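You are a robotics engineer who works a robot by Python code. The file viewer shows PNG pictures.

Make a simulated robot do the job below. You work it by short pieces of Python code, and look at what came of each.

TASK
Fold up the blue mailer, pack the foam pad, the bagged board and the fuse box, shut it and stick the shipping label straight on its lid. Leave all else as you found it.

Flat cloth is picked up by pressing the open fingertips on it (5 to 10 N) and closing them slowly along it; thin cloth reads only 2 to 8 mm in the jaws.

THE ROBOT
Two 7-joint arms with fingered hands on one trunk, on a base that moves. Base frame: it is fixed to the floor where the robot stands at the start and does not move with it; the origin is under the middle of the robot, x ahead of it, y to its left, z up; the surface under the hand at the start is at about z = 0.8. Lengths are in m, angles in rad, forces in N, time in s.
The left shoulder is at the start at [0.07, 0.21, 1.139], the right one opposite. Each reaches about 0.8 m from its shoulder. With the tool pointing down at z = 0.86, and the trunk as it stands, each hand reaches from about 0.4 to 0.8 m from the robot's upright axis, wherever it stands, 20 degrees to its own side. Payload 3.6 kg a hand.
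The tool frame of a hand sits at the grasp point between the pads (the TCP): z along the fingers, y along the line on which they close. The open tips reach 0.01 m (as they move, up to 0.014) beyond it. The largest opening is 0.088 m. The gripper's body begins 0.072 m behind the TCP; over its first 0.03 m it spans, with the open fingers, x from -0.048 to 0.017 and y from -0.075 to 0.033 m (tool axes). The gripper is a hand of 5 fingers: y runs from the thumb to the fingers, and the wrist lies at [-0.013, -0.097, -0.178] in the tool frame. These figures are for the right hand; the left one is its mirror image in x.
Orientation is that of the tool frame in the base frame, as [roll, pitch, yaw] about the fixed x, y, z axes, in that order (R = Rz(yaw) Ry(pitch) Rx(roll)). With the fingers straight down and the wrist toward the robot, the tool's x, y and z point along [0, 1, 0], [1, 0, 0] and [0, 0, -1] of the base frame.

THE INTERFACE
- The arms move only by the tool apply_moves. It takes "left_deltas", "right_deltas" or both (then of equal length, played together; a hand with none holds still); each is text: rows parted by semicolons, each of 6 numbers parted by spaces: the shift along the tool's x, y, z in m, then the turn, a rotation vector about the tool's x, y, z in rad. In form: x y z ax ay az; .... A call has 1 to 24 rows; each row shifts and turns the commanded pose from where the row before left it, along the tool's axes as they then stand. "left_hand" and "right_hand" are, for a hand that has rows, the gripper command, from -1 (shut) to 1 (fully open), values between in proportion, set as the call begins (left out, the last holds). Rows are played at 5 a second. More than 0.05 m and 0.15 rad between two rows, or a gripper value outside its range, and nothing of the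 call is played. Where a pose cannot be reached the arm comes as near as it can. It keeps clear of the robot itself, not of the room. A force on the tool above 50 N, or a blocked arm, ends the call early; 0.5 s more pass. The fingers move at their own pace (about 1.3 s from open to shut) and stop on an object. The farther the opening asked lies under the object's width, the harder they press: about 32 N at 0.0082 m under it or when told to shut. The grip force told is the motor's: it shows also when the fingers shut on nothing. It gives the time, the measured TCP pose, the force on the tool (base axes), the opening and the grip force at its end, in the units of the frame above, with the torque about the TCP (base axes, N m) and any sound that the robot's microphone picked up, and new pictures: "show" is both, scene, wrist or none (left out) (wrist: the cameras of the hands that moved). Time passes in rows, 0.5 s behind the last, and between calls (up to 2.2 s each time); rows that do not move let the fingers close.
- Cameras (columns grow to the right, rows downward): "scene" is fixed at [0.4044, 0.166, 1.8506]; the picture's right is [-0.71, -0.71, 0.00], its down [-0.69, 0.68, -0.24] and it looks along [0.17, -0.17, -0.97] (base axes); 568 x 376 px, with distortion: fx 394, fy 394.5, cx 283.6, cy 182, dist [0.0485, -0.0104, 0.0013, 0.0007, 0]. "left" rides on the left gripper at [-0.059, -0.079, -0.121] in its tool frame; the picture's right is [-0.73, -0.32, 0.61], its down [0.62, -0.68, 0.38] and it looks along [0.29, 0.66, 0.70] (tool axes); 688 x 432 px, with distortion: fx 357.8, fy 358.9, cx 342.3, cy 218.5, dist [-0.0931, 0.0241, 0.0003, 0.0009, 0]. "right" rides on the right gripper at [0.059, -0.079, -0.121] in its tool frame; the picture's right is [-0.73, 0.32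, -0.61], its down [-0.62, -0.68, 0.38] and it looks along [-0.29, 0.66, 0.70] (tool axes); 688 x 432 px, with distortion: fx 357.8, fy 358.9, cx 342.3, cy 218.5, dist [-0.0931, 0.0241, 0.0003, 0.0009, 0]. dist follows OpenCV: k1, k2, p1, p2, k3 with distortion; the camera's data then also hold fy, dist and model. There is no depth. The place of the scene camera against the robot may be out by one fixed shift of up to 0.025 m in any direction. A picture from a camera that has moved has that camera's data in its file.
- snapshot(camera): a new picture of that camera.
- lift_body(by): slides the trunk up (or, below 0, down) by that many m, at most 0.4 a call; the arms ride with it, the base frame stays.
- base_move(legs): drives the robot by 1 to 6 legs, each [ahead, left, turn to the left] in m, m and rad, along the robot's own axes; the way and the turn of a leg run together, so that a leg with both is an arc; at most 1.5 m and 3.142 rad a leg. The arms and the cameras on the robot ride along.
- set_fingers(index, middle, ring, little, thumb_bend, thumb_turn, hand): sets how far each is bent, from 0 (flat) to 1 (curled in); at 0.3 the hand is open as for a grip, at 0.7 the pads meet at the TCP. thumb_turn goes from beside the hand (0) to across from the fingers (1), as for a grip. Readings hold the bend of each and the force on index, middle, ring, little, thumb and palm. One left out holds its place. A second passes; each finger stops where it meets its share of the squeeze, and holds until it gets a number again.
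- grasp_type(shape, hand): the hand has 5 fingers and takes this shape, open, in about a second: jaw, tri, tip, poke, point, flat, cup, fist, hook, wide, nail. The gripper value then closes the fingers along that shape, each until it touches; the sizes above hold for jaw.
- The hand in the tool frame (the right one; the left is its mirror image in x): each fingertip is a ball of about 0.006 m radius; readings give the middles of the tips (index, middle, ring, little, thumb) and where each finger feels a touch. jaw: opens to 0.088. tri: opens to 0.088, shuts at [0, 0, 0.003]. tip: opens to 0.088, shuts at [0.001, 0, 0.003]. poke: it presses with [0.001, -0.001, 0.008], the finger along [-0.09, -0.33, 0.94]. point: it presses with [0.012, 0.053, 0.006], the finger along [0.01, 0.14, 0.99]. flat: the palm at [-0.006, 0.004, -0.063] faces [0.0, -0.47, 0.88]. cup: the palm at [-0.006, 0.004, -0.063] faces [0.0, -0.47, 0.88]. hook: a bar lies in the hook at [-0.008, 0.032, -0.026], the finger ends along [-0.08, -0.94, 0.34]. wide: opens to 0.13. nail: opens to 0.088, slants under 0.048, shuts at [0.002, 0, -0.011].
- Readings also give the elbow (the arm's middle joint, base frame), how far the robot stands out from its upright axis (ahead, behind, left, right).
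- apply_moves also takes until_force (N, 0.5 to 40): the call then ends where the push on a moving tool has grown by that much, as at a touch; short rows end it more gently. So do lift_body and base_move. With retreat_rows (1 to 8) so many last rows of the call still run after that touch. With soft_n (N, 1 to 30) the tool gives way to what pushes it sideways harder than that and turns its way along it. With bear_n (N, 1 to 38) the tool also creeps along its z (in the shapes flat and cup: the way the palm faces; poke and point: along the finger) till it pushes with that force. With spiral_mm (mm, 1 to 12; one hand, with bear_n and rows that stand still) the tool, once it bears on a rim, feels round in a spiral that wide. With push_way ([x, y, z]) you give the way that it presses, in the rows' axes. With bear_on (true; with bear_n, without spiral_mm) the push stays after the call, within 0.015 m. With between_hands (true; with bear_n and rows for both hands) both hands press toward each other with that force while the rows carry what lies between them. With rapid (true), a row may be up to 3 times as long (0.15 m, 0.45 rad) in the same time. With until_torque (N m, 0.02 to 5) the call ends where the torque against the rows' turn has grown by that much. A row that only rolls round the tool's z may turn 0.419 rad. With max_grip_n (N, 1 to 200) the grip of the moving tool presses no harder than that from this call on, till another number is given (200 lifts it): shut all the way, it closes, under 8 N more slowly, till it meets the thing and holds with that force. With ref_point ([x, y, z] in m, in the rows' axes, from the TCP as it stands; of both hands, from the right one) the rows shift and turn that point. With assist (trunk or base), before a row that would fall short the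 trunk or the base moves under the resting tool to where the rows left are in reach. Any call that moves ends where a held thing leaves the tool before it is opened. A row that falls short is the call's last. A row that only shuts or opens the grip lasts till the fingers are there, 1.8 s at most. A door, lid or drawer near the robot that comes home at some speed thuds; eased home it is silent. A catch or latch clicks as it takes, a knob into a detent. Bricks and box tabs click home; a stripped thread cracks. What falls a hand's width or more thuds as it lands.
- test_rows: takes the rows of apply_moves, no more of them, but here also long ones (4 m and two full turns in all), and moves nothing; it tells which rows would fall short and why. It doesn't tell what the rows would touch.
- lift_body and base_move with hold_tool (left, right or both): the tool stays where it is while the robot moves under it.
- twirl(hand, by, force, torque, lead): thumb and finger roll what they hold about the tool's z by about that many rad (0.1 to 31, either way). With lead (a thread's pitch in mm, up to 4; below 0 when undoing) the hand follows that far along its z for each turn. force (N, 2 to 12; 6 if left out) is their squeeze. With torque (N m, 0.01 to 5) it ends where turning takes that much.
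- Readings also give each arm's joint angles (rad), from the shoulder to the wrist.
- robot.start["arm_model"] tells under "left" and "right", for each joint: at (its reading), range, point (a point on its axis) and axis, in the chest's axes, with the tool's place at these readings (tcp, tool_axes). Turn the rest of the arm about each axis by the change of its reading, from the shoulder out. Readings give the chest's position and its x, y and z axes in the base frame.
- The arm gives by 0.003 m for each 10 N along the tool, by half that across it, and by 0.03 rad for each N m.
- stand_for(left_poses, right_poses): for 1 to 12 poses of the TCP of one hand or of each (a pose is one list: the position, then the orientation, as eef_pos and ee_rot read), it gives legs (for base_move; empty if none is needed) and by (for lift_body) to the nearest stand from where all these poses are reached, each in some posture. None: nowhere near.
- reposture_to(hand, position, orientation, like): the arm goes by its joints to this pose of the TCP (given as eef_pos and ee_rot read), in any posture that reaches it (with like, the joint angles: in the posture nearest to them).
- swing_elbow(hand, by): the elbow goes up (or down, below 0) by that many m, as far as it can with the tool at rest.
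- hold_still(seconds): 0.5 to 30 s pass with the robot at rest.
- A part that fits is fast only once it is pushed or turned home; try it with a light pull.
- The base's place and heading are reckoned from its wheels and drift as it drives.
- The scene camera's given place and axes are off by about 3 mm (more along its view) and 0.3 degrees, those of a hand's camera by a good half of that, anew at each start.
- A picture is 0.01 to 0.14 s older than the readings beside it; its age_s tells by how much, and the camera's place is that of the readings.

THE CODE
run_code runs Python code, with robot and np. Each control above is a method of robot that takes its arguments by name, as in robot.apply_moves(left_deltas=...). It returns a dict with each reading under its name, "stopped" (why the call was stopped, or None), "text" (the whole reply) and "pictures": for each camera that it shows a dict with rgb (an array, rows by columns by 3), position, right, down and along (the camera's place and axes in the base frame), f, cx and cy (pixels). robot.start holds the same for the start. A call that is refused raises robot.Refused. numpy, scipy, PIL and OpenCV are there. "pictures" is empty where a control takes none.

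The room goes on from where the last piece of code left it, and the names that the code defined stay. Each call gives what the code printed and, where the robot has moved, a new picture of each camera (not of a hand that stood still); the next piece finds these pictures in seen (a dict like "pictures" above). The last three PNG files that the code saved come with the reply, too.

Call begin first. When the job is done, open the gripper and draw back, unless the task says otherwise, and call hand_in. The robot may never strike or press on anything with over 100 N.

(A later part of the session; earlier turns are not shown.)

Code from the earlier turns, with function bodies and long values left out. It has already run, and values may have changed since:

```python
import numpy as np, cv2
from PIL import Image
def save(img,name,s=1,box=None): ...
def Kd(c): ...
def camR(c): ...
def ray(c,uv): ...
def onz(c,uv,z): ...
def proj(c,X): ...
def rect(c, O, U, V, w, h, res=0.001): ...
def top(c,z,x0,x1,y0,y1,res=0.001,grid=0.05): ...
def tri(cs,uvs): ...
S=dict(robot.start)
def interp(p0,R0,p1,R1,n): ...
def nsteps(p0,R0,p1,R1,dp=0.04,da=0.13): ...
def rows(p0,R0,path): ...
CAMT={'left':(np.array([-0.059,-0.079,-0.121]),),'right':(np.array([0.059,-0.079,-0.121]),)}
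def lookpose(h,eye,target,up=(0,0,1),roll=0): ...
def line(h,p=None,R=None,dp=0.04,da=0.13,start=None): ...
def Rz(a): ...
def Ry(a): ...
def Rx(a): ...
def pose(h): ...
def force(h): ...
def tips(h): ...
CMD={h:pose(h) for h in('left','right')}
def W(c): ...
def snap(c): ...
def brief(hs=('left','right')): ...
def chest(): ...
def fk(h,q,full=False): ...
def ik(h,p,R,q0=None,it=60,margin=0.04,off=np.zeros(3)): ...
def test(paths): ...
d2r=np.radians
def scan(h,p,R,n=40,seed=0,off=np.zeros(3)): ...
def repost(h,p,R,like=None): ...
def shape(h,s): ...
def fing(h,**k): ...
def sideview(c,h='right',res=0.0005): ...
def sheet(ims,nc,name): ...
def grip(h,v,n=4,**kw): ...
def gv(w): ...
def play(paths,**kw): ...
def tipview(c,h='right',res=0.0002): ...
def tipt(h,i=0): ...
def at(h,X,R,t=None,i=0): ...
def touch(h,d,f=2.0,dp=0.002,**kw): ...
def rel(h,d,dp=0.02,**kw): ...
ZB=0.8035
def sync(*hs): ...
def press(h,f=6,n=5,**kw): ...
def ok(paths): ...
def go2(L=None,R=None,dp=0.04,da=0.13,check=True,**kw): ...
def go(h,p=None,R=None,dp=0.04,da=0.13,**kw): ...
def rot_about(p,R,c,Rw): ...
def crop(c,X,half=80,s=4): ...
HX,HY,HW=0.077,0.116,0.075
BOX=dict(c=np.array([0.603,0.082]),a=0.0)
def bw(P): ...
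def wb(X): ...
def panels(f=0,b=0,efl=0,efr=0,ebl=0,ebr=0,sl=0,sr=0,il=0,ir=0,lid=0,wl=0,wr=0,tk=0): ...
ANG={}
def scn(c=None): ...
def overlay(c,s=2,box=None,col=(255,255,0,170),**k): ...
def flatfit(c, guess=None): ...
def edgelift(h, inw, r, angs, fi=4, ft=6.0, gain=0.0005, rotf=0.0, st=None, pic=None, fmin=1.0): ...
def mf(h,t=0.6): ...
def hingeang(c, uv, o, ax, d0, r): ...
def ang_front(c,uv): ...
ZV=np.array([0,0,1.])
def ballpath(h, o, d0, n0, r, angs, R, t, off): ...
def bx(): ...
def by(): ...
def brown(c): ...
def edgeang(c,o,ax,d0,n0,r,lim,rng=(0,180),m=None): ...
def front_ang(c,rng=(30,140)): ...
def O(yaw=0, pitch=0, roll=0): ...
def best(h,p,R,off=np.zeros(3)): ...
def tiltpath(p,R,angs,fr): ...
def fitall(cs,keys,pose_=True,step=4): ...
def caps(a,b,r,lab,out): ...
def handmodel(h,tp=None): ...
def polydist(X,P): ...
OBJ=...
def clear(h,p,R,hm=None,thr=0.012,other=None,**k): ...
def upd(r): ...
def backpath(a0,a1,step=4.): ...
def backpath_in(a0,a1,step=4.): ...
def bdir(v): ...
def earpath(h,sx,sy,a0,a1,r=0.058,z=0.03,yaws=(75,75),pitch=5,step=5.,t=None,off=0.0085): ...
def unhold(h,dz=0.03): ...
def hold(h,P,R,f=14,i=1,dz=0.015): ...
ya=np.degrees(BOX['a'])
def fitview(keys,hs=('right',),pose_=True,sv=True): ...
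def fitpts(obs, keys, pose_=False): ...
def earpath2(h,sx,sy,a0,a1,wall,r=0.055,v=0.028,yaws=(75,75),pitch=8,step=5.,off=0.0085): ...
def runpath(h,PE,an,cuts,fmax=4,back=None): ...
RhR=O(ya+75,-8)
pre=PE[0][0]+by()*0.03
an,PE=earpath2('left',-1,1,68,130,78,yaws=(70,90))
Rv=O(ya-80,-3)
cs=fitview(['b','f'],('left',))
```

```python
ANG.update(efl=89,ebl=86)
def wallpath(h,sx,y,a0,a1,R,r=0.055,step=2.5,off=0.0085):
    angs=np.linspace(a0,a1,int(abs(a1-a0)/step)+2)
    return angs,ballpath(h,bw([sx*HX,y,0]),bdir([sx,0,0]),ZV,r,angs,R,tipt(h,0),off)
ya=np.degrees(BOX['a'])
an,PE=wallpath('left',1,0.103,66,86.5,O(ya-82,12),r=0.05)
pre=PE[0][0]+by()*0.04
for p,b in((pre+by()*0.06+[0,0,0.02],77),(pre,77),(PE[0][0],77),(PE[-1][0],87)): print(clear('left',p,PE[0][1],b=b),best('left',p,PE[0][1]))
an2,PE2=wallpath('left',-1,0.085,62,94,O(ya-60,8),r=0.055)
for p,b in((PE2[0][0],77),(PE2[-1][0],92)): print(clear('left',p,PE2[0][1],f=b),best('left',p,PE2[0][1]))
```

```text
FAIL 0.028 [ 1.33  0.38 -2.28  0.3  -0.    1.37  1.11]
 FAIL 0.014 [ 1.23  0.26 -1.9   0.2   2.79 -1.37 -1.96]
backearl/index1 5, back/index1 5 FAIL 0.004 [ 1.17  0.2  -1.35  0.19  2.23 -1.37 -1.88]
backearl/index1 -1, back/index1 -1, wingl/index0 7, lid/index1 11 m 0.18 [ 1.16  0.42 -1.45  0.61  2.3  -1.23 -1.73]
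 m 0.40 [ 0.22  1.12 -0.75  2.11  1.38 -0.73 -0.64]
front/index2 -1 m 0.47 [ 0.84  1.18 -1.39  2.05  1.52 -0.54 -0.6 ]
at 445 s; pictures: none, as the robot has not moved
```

```python
an,PE=wallpath('left',1,0.15,64,83,O(ya-62,12),r=0.175,off=0.0085)
pre=PE[0][0]+by()*0.05
for p,b in((pre,77),(PE[0][0],77),(PE[-1][0],87)): print(clear('left',p,PE[0][1],b=b),best('left',p,PE[0][1]))
sync('left');go('left',CMD['left'][0]+by()*0.04+[0,0,0.02])
go('left',pre,PE[0][1]);sync('left');go('left',*PE[0],0.02)
runpath('left',PE,an,[],back=-1)
sync('left');go('left',pre,PE[0][1],0.02)
go('left',bw([-0.06,0.22,0.10]),PE2[0][1])
go('left',PE2[0][0]+[0,0,0.045]-bx()*0.015);sync('left');go('left',PE2[0][0]-bx()*0.012,None,0.02);go('left',*PE2[0],0.02)
runpath('left',PE2,an2,[11],back=3)
sync('left');rel('left',[0,0,0.05]-bx()*0.01)
Rv=O(ya-75,10);go('left',bw([-0.04,0.36,0.2])-Rv@CAMT['left'][0],Rv)
ANG.update(b=85,f=85);cs=fitview(['b','f','lid'],('left',));overlay(cs[1],2).save('b.png')
```

```text
m 0.20 [ 1.33  0.53 -1.42  0.57  2.29 -1.21 -1.46]
 m 0.35 [ 1.32  0.58 -1.44  0.83  2.24 -1.06 -1.3 ]
wingl/index0 -7 m 0.48 [ 1.36  0.83 -1.52  1.26  2.23 -0.93 -1.14]
83 [-0.3  0.2 -0.2] [0.1, 0.0, 0.0, 0.0, 0.0, 0.0]
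87 [-1.1  0.4 -0.3] [0.6, 0.1, 0.0, 0.0, 0.0, 0.0]
94 [-2.3  0.6 -1.1] [1.4, 0.0, 0.0, 0.0, 0.1, 0.0]
(array([0.5236, 0.0741]), np.float64(-10.32), {'b': 84.7, 'f': 87.0, 'lid': 1.5})
at 468 s; pictures: scene, left, b.png
```

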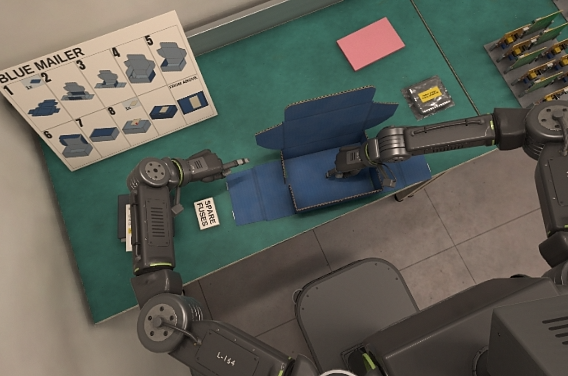

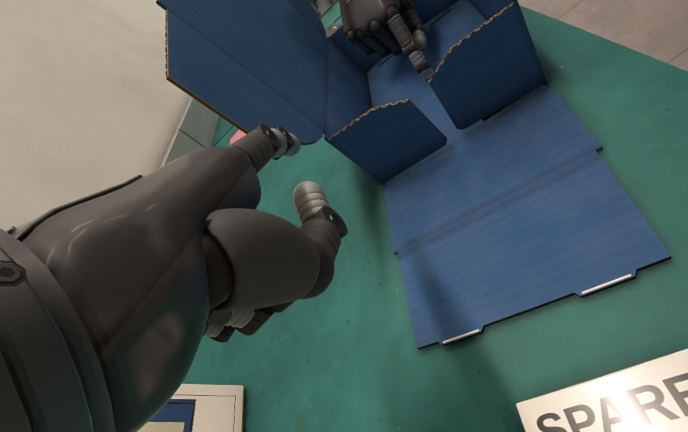

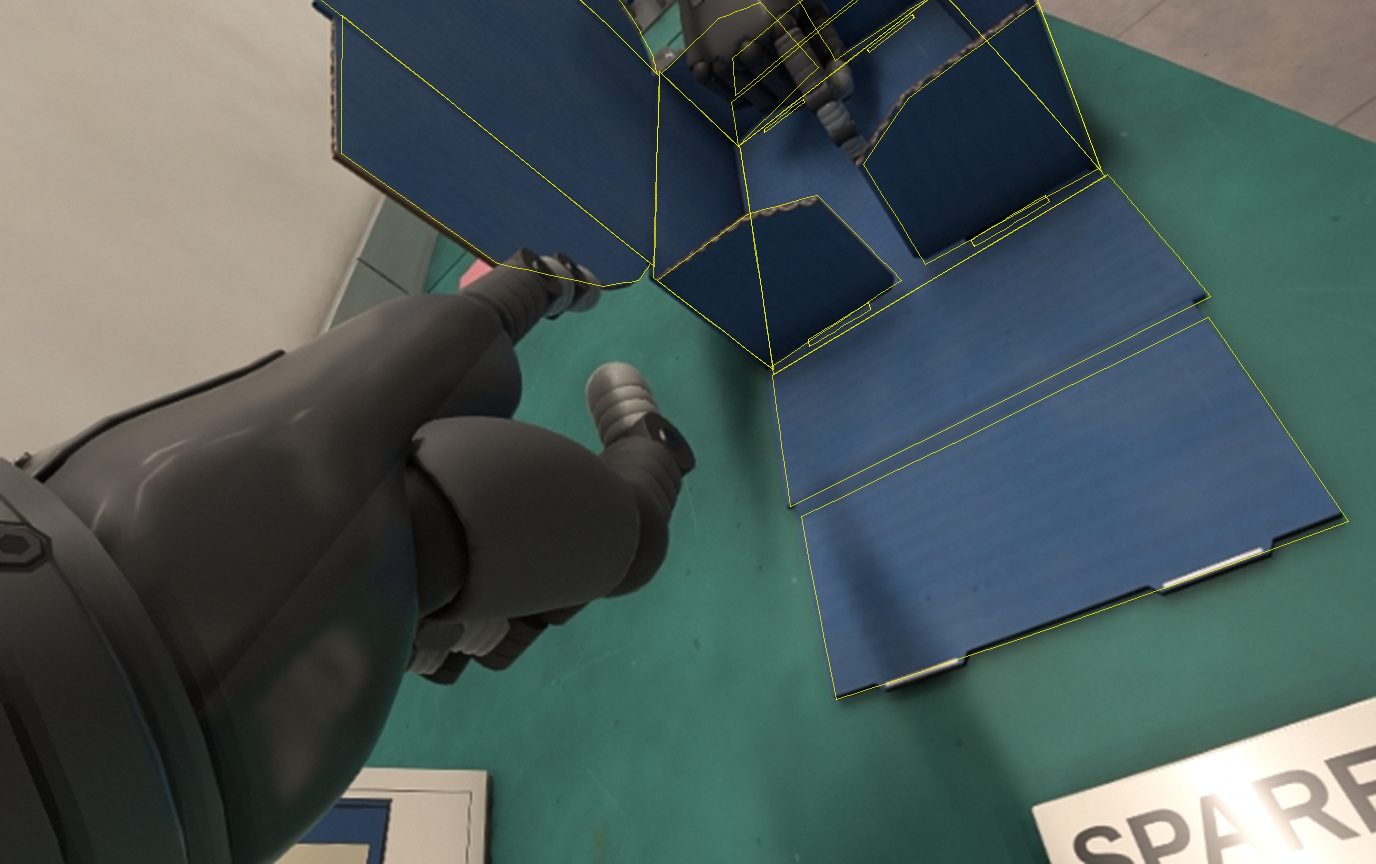

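```python
ANG.update(ebl=84,lid=1)
OBJ['fuse']=([0.522,0.387,0.8],[0.605,0.447,0.824])
shape('left','nail');grip('left',gv(0.044));sync('left');ya=np.degrees(BOX['a'])
Rn=O(ya-82,6);p,_=at('left',bw([-0.003,0.281,0.0045]),Rn,i=4)
print(tipt('left',4),clear('left',p,Rn,thr=0.02),best('left',p,Rn))
go('left',p+[0,0,0.06],Rn);sync('left')
c=snap('left');top(c,ZB,0.48,0.68,0.25,0.47,0.0003,0.01).save('a.png');print(p+Rn@tipt('left',4),bw([0,0.269,0]))
```

```text
[ 0.0008 -0.027  -0.011 ] table/thumb2 -0, innerl/thumb2 3, fuse/thumb1 12 m 0.35 [ 1.15  0.82 -1.61  1.12  2.3  -1.06 -1.68]
[0.571  0.3511 0.808 ] [0.5718 0.3387 0.8035]
at 473 s; pictures: scene, right, left, a.png
```

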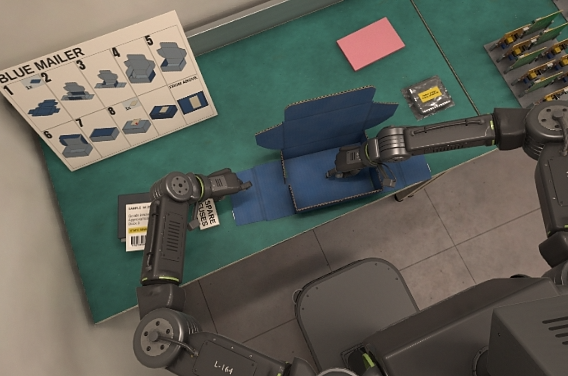

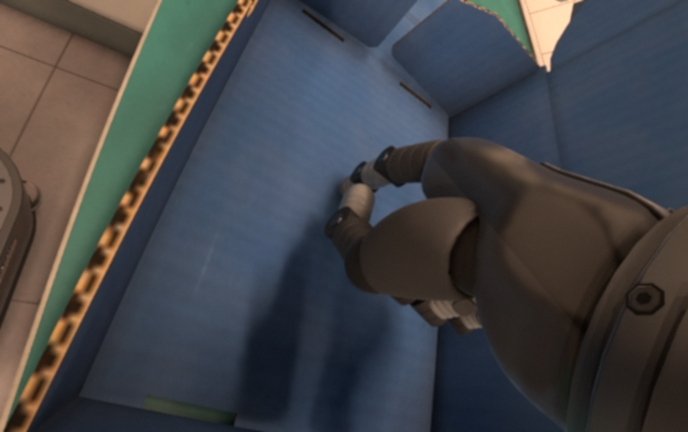

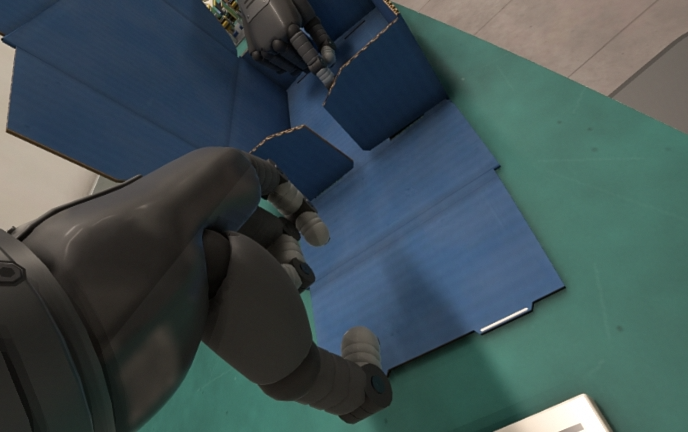

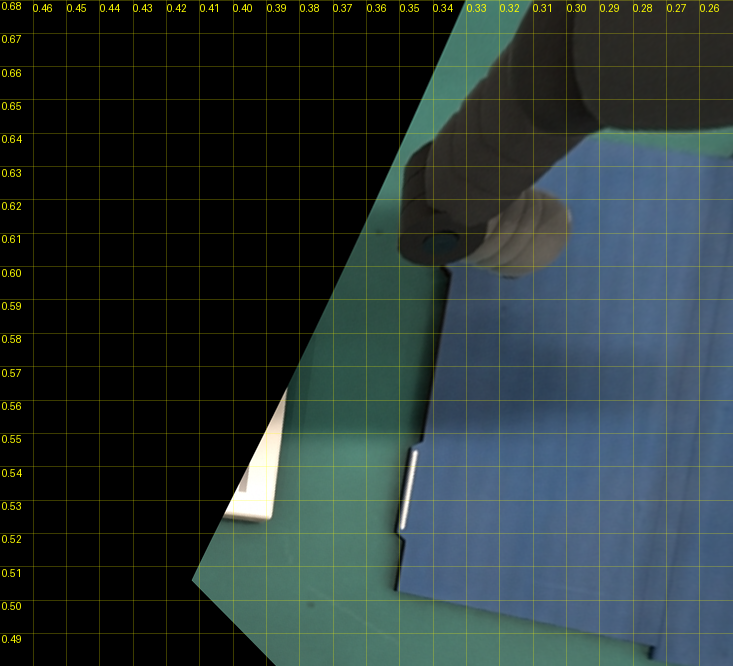

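```python
go('left',p+[0,0,0.012],Rn,0.02);sync('left')
touch('left',[0,0,-0.02],1.5,0.001);sync('left');print(tips('left')[4],S['left_touch'])
touch('left',-by()*0.02,4.0,0.001);print(tips('left')[4]);brief()
st=edgelift('left',-by(),0.076,[3,6,10,15,21,28],ft=5.0,pic='left')
```

```text
>> stopped in row 15 (left hand): the force on the tool changed by as much as was asked; the commanded pose now lies on the row's line, as far along as the tool got
[0.568  0.3517 0.8064] None
>> stopped in row 12 (left hand): the force on the tool changed by as much as was asked; the commanded pose now lies on the row's line, as far along as the tool got
[0.5673 0.3439 0.8075]
left [0.5674 0.3142 0.7995] rv [ -4.7  -4.6 -91.9] F [0.2 2.9 1.9] w 0.0433 ff [0.0, 0.0, 0.0, 0.0, 3.1, 0.1] q [ 1.03  0.82 -1.39  1.18  2.12 -1.1  -1.58]
right [0.5126 0.0242 0.8132] rv [-3.5  5.8 64.8] F [-0.3 -2.4 12.8] w 0.0 ff [12.6, 0.0, 0.0, 0.1, 0.0, 0.0] q [ 1.31  0.66 -1.83  1.78  1.2  -0.68  0.12]
3 d 0.9 [0.567  0.344  0.8109] [-0.1  4.3 -0.5] 5.0
6 d 0.9 [0.5676 0.3458 0.8161] [0.9 4.8 0. ] 4.6
10 d 1.2 [0.5673 0.3445 0.8194] [-0.1  5.9 -0.2] 5.8
15 d 0.8 [0.5696 0.342  0.8273] [-1.   4.8 -0.5] 5.1
21 d 0.7 [0.5682 0.341  0.8338] [-0.5  7.   1.1] 5.8
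28 d 0.3 [0.5679 0.3375 0.8449] [-0.3  5.2  1. ] 5.8
at 487 s; pictures: scene, right, left, a.png
```

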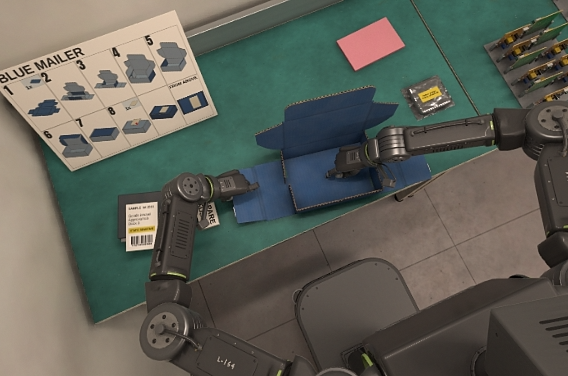

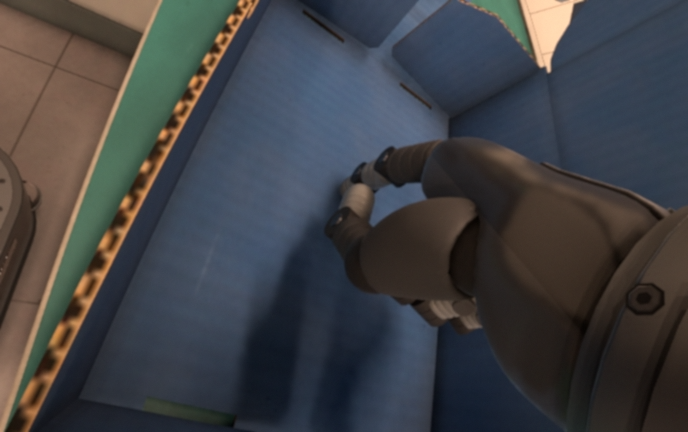

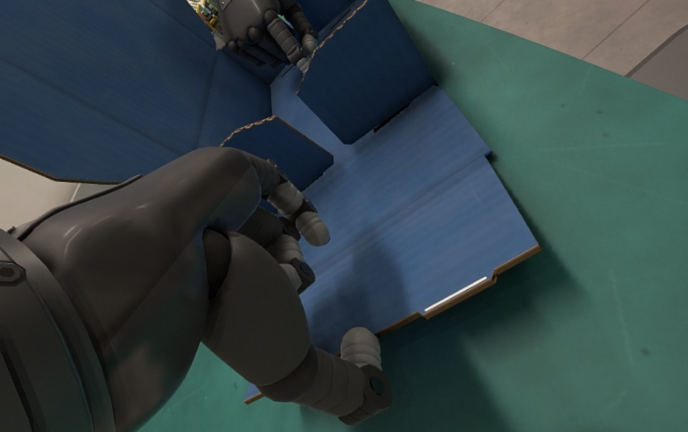

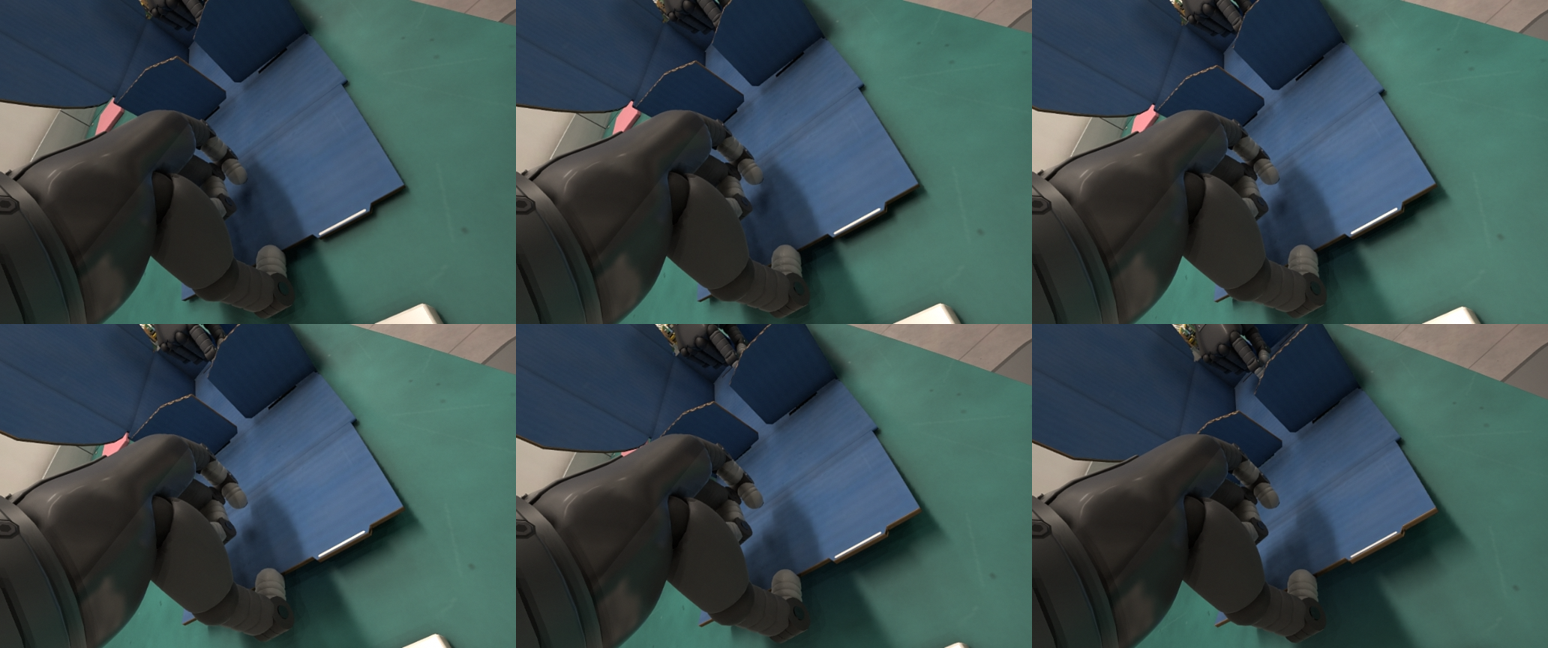

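```python
st=edgelift('left',-by(),0.076,[36,44,52,60,68,76,84],ft=4.0,st=st,pic=None,fmin=0.5)
print(mf('left'))
ANG.update(sl=0,il=84);overlay(snap('left'),1.5).save('a.png')
for k in range(6):
    rel('left',by()*0.009+[0,0,-0.0005-0.0009*k],0.0045)
    print(tips('left')[4],S['left_finger forces'][4])
    if S['left_finger forces'][4]<0.25: break
sync('left');rel('left',by()*0.03+[0,0,0.03])
ANG.update(il=45);cs=fitview(['sl','il'],('left',),False)
```

```text
36 d -0.6 [0.5646 0.3322 0.8523] [0.6 5.4 1.8] 5.6
44 d -1.4 [0.5646 0.3272 0.8615] [0.3 5.3 1.3] 4.2
52 d -1.5 [0.564  0.3144 0.8702] [-1.3 -0.5  0.3] 0.1
[-0.1331  0.0663 -0.3   ]
[0.5647 0.324  0.8683] 0.1
(array([0.5236, 0.0741]), np.float64(-10.32), {'sl': -0.8, 'il': 6.3})
at 494 s; pictures: scene, left, a.png, b.png
```

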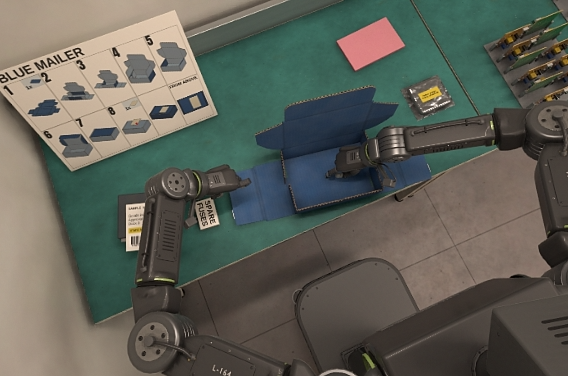

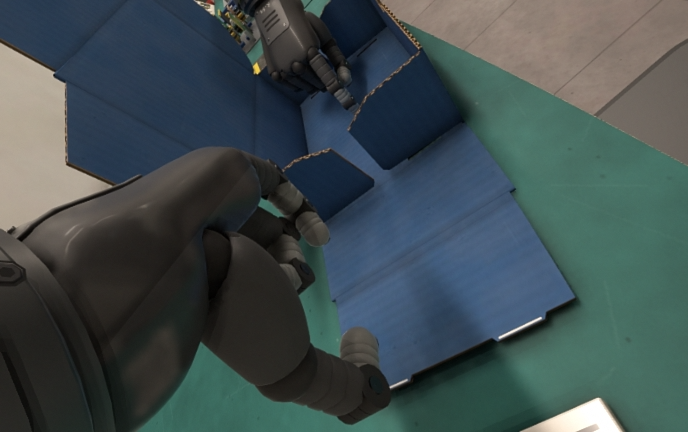

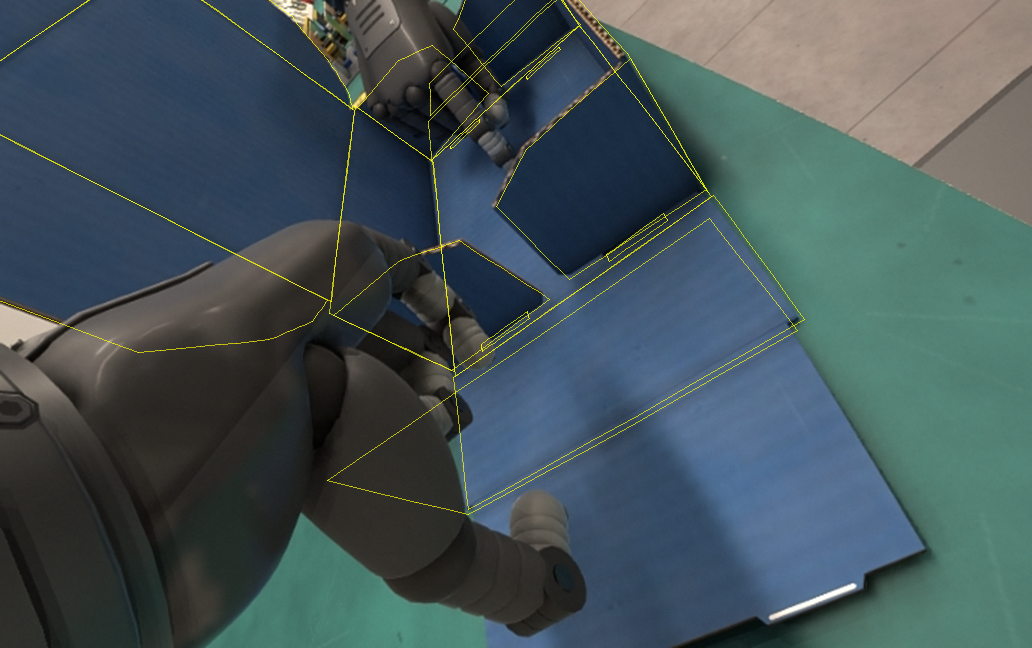

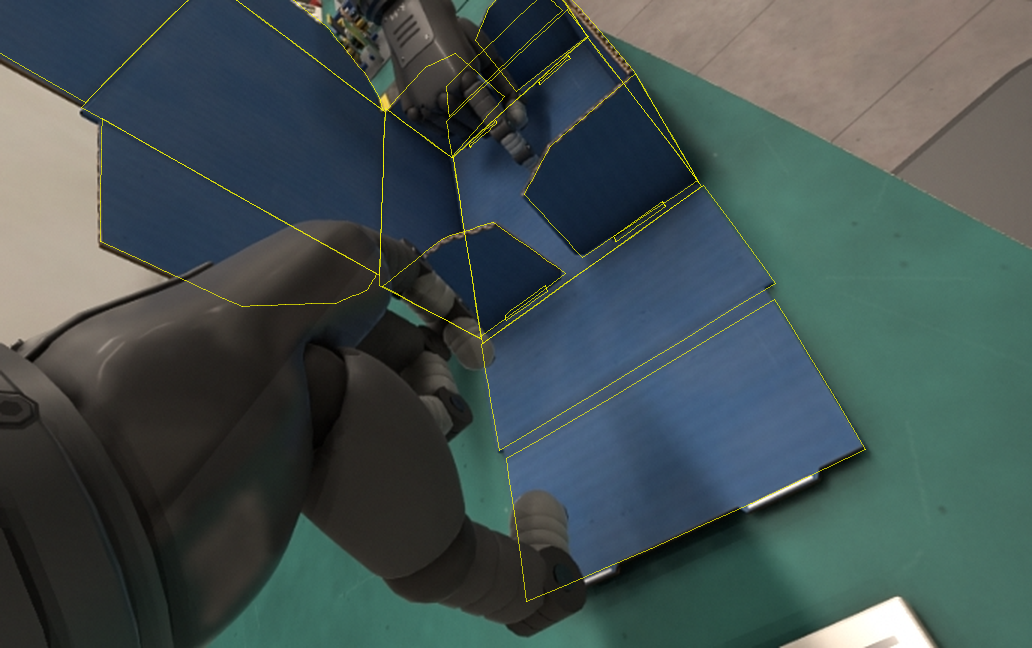

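```python
sync('left');p,_=at('left',bw([-0.003,0.283,0.0045]),Rn,i=4)
go('left',p+[0,0,0.03],Rn);sync('left');go('left',p+[0,0,0.008],Rn,0.02);sync('left')
touch('left',[0,0,-0.015],1.5,0.001);sync('left');print(tips('left')[4])
touch('left',-by()*0.02,3.0,0.001);print(tips('left')[4],S['left_finger forces'],S['left_touch'],tipt('left',4))
st=dict(p0=CMD['left'][0]-[0,0,0.0075],R0=CMD['left'][1],d=0.0,a=5.6,c=tips('left')[4])
st=edgelift('left',-by(),0.076,[9,14,20,27,34,41,48],ft=5.0,st=st,fmin=0.5);print(S['left_touch'],tipt('left',4))
```

```text
>> stopped in row 14 (left hand): the force on the tool changed by as much as was asked; the commanded pose now lies on the row's line, as far along as the tool got
[0.5711 0.3547 0.8082]
>> stopped in row 15 (left hand): the force on the tool changed by as much as was asked; the commanded pose now lies on the row's line, as far along as the tool got
[0.5686 0.3445 0.8083] [0.0, 0.0, 0.1, 0.0, 4.0, 0.1] [None, None, None, None, [-0.0004, -0.024, -0.0099]] [-0.0016 -0.0289 -0.0117]
9 d 0.5 [0.5713 0.3434 0.8105] [0.2 4.6 0.4] 4.7
14 d 0.7 [0.5698 0.3437 0.8177] [0.4 6.3 1. ] 6.2
20 d 0.0 [0.5686 0.3396 0.8251] [0.7 6.  2.4] 5.5
27 d -0.2 [0.5686 0.338  0.8352] [1.1 5.1 1.3] 6.0
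34 d -0.7 [0.5668 0.3321 0.8444] [1.6 5.6 1.4] 6.8
41 d -1.6 [0.5672 0.326  0.8522] [0.  5.2 1.9] 5.3
48 d -1.8 [0.5669 0.3215 0.8582] [0.5 6.4 4.5] 7.0
[None, None, None, None, [0.0002, -0.0263, -0.0077]] [-0.0002 -0.0287 -0.0111]
at 512 s; pictures: scene, right, left
```

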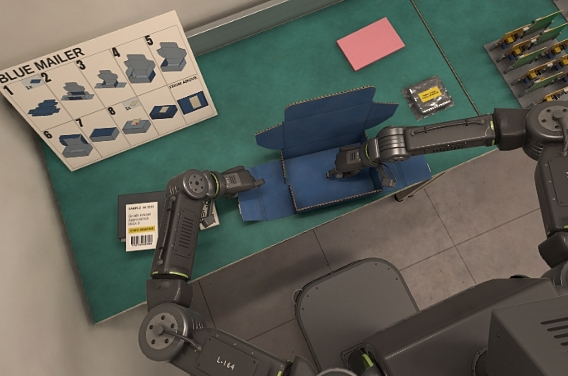

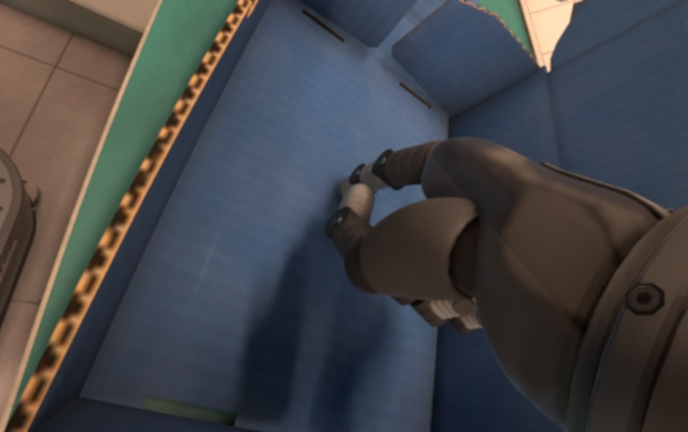

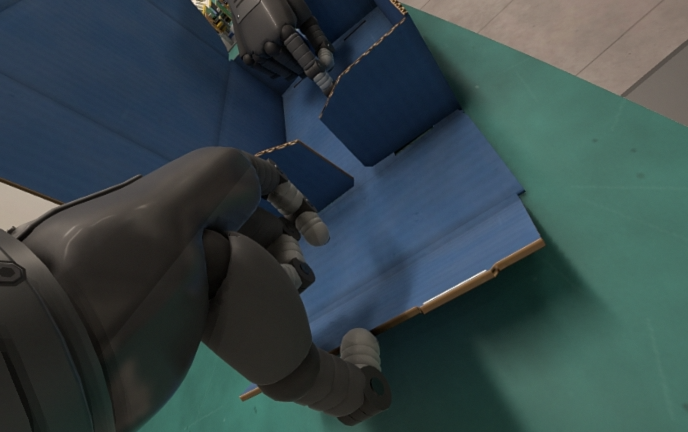

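```python
for a,ft in((55,5.5),(62,5),(70,4.5),(78,4),(86,3.5),(94,3),(102,3)):
    st=edgelift('left',-by(),0.076,[a],ft=ft,st=st,fmin=0.5);print('   ',S['left_touch'])
    if S['left_finger forces'][4]<0.5:break
Image.fromarray(snap('left')['rgb']).save('a.png')
for k in range(8):
    rel('left',by()*0.009+[0,0,0.002-0.001*k],0.0045)
    print(tips('left')[4],S['left_finger forces'][4])
    if S['left_finger forces'][4]<0.25: break
sync('left');rel('left',by()*0.02+[0,0,0.03])
ANG.update(il=55);cs=fitview(['sl','il'],('left',),False)
```

```text
55 d -2.5 [0.565  0.3127 0.8657] [1.1 5.  4.8] 9.2
    [None, None, None, None, [-0.0025, -0.0254, -0.0067]]
62 d -4.0 [0.564  0.3059 0.8713] [0.4 3.7 2.9] 7.0
    [None, None, None, None, [-0.0029, -0.0248, -0.0073]]
70 d -5.2 [0.563  0.2941 0.8771] [0.7 1.2 2.2] 4.2
    [None, None, None, None, [-0.002, -0.0257, -0.0063]]
78 d -5.4 [0.5586 0.2845 0.879 ] [1.1 3.1 3.3] 3.6
    [None, None, None, None, [-0.0021, -0.0248, -0.0083]]
86 d -5.4 [0.5566 0.2756 0.8819] [0.5 2.6 1.1] 2.6
    [None, None, None, None, [-0.0011, -0.0252, -0.007]]
94 d -5.2 [0.5557 0.2622 0.8825] [0.6 1.3 0.4] 1.5
    [None, None, None, None, [-0.0021, -0.024, -0.0086]]
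102 d -4.5 [0.5545 0.2526 0.8776] [0.8 0.8 1.2] 1.5
    [None, None, None, None, [-0.0038, -0.0246, -0.0066]]
[0.5562 0.2613 0.8811] 0.9
[0.5576 0.27   0.8817] 0.7
[0.5597 0.2789 0.8824] 0.6
[0.5612 0.2878 0.8813] 0.4
[0.5619 0.2961 0.877 ] 0.2
(array([0.5236, 0.0741]), np.float64(-10.32), {'sl': -3.7, 'il': 67.5})
at 528 s; pictures: scene, right, left, a.png, b.png
```

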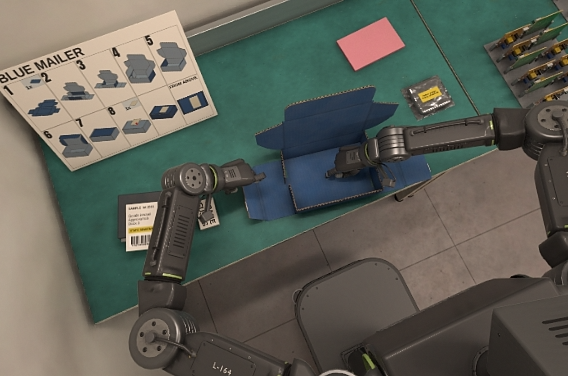

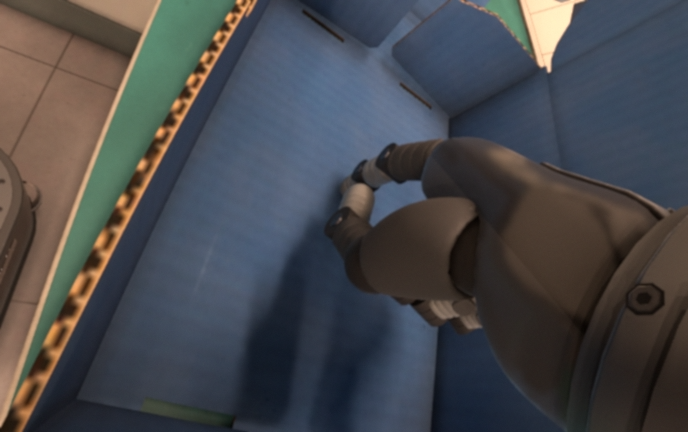

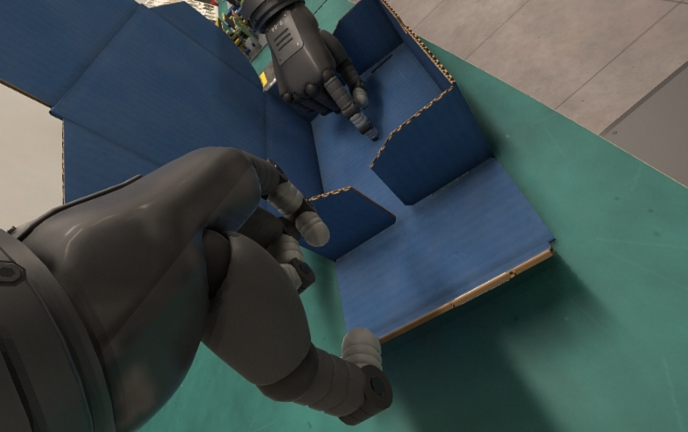

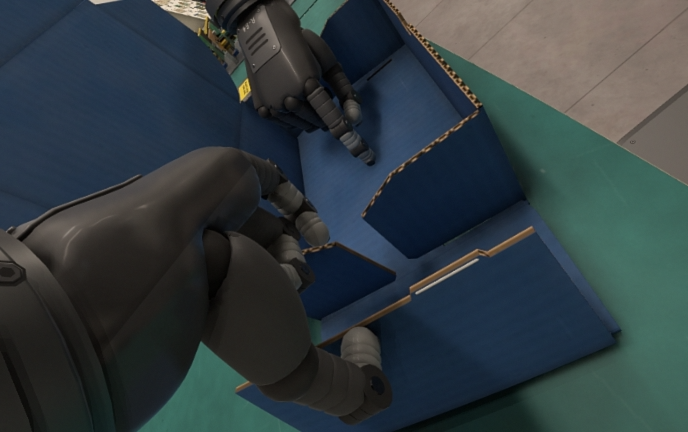

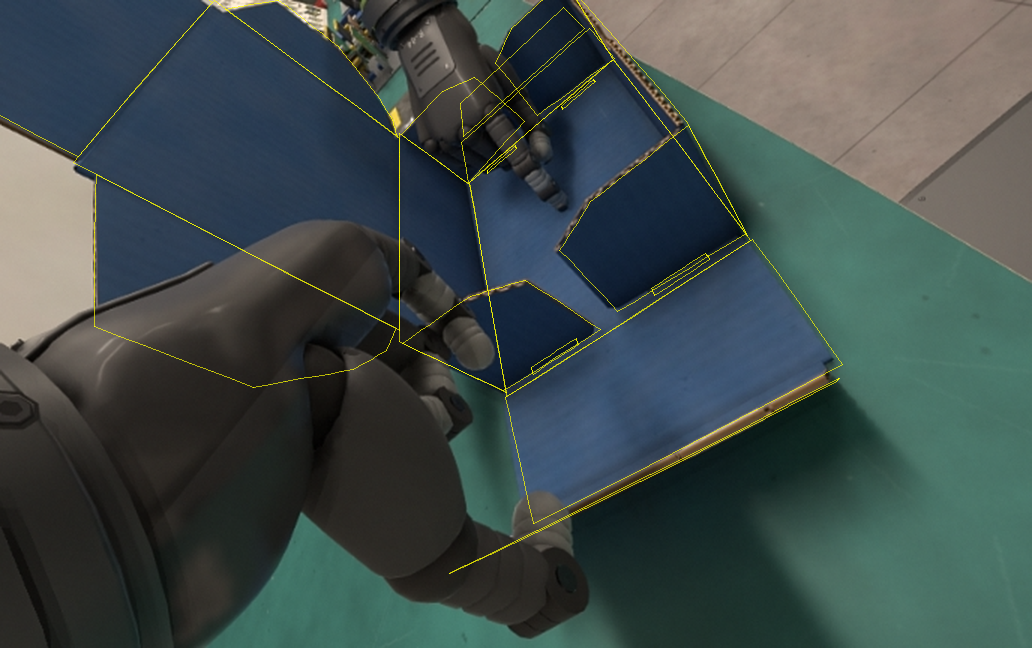

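```python
ANG.update(sl=0,il=63)
sync('left');rel('left',by()*0.03+[0,0,0.02])
shape('left','point');fing('left',index=0.05,middle=1,ring=1,little=1,thumb_bend=1,thumb_turn=0.9);print(tipt('left',0))
for yaw,pit in((82,0),(70,0),(70,5)):
    R=O(ya-yaw,pit)
    for y in(0.215,0.205):
        p,_=at('left',bw([0.0,y,0.008]),R);print(yaw,pit,y,clear('left',p,R,thr=0.015),best('left',p,R))
```

```text
[-0.0095  0.0768 -0.0151]
82 0 0.215 table/index2 4, innerl/index2 7, fuse/thumb0 11 m 0.33 [ 1.19  0.82 -1.66  1.06  2.24 -1.09 -1.69]
82 0 0.205 innerl/index2 -2, table/index2 4, sidel/index2 9 m 0.35 [ 1.19  0.82 -1.67  1.09  2.23 -1.06 -1.66]
70 0 0.215 table/index2 4, innerl/index2 7, fuse/ring1 10 m 0.54 [ 1.2   0.95 -1.72  1.28  2.23 -0.87 -1.47]
70 0 0.205 innerl/index2 -2, table/index2 4, sidel/index2 9 m 0.57 [ 1.21  0.94 -1.73  1.31  2.21 -0.85 -1.44]
70 5 0.215 table/index2 4, fuse/ring1 5, innerl/index2 7 m 0.52 [ 1.13  0.94 -1.65  1.22  2.33 -0.89 -1.6 ]
70 5 0.205 innerl/index2 -2, table/index2 4, sidel/index2 9, fuse/little1 13 m 0.54 [ 1.13  0.94 -1.66  1.25  2.32 -0.87 -1.57]
at 532 s; pictures: scene, right, left
```

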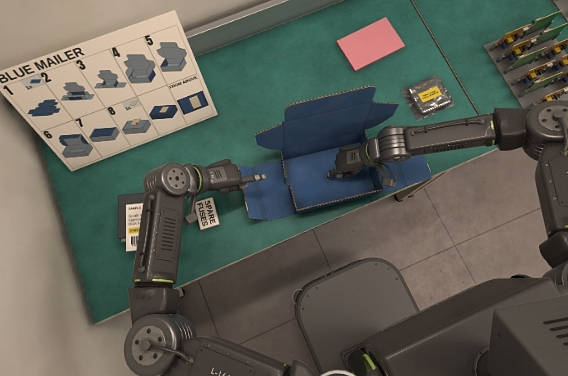

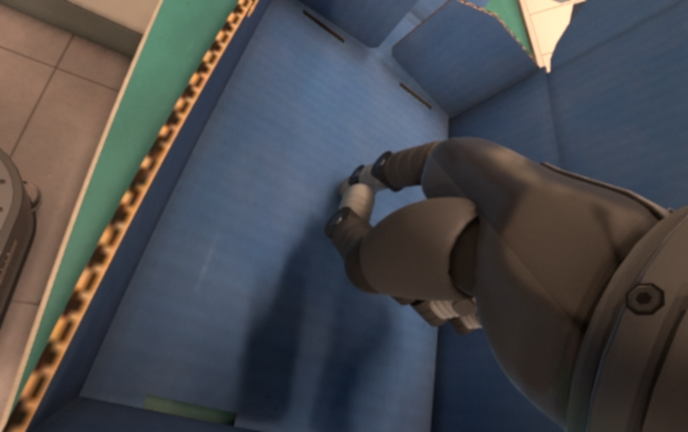

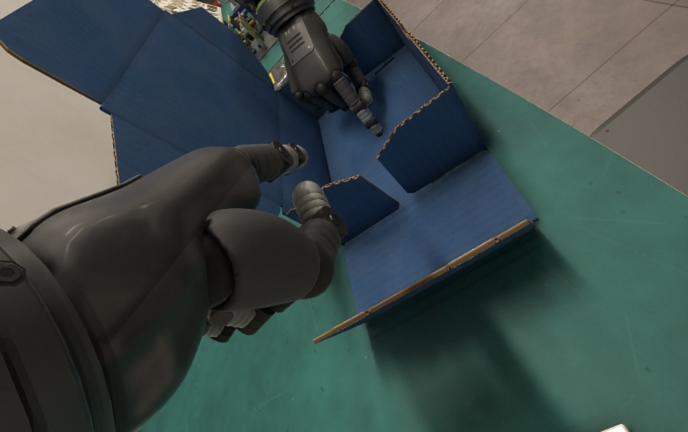

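```python
R=O(ya-80,-1)
WP=[at('left',bw([0,y,z]),R) for y,z in((0.255,0.09),(0.245,0.04),(0.217,0.008))]
for p,_ in WP: print(clear('left',p,R,thr=0.015))
sync('left');go('left',*WP[0]);sync('left');go('left',*WP[1],0.02);sync('left');go('left',*WP[2],0.01)
touch('left',-by()*0.022,3.5,0.001);print(wb(tips('left')[0]),S['left_finger forces'],S['left_touch'],tipt('left',0))
def polar(h,sy,i=0):
    q=wb(tips(h)[i]);return np.hypot(q[1]*sy-HY,q[2]),np.degrees(np.arctan2(q[2],q[1]*sy-HY))
r0,a0=polar('left',1);print(r0,a0)
st=dict(p0=CMD['left'][0]-[0,0,r0*np.sin(d2r(a0))]+by()*r0*(1-np.cos(d2r(a0))),R0=R,d=0.0,a=a0,c=tips('left')[0])
st=edgelift('left',-by(),r0,a0+np.array([3,7,12,18,25,32]),fi=0,ft=4.5,st=st,fmin=0.5,pic='left');print(S['left_touch'],tipt('left',0))
```

```text
table/index2 4, innerl/index2 9, fuse/thumb0 12
>> stopped in row 16 (left hand): the force on the tool changed by as much as was asked; the commanded pose now lies on the row's line, as far along as the tool got
[-0.0028  0.2015  0.0099] [3.9, 0.1, 0.0, 0.0, 0.0, 0.0] [[-0.0135, 0.0855, -0.0203], None, None, None, None] [-0.0099  0.0797 -0.0197]
0.08611103891602775 6.591592456432609
9.59159245643261 d 0.3 [0.5585 0.2716 0.8192] [ 0.5  6.  -0.4] 6.0
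13.59159245643261 d -0.5 [0.5568 0.2694 0.8247] [-0.6  2.8 -0.6] 3.5
18.591592456432608 d 0.1 [0.5582 0.2659 0.8324] [0.5 3.  0.1] 4.2
24.591592456432608 d 0.2 [0.5566 0.2621 0.8428] [-0.6  1.4  0. ] 2.8
31.591592456432608 d 1.1 [0.5553 0.254  0.8599] [-0.8  1.2 -0.7] 1.6
38.59159245643261 d 2.5 [0.5547 0.2483 0.8734] [0.1 1.9 0.1] 1.6
[[-0.0149, 0.0914, -0.0329], None, None, None, None] [-0.0097  0.0849 -0.0349]
at 547 s; pictures: scene, left, a.png
```

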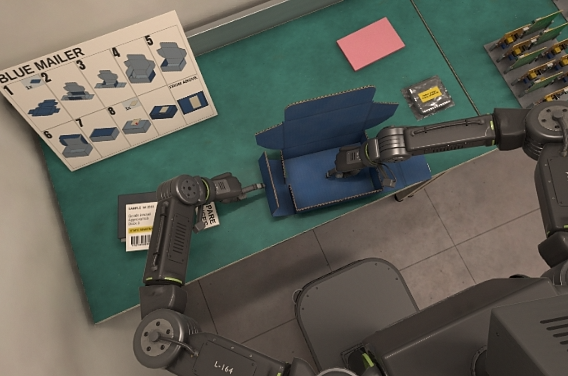

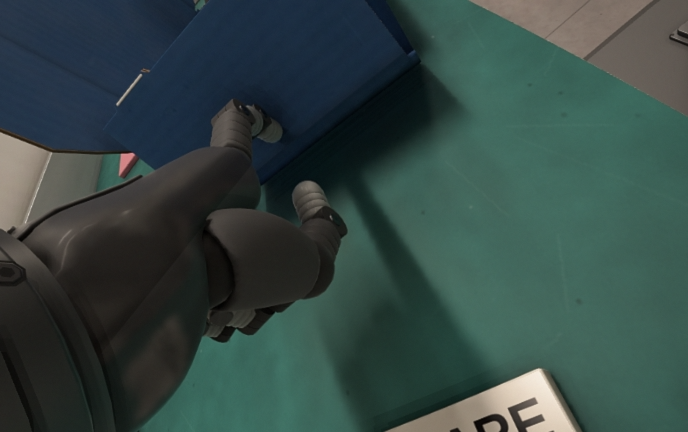

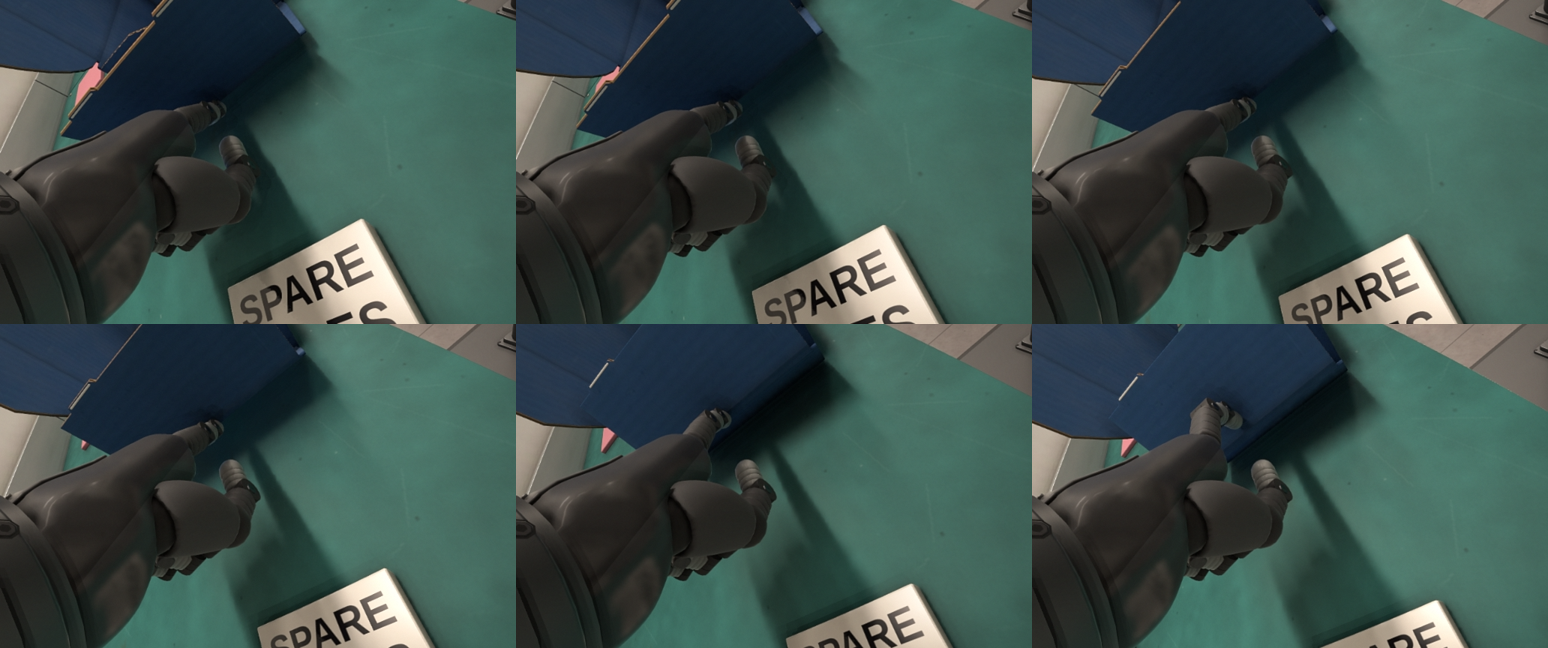

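```python
ANG.update(sl=38,il=80);cs=fitview(['sl','il'],('left','right'),False);print(polar('left',1),S['left_bend'])
overlay(cs[2],1.5).save('a.png');overlay(cs[0],6,(220,110,400,240)).save('c.png')
```

```text
(array([0.5236, 0.0741]), np.float64(-10.32), {'sl': 10.8, 'il': 94.5})
(np.float64(0.09273461453899637), np.float64(48.88615146635874)) [0.0, 1.0, 1.0, 1.0, 1.0, 0.89]
at 548 s; pictures: b.png, a.png, c.png
```

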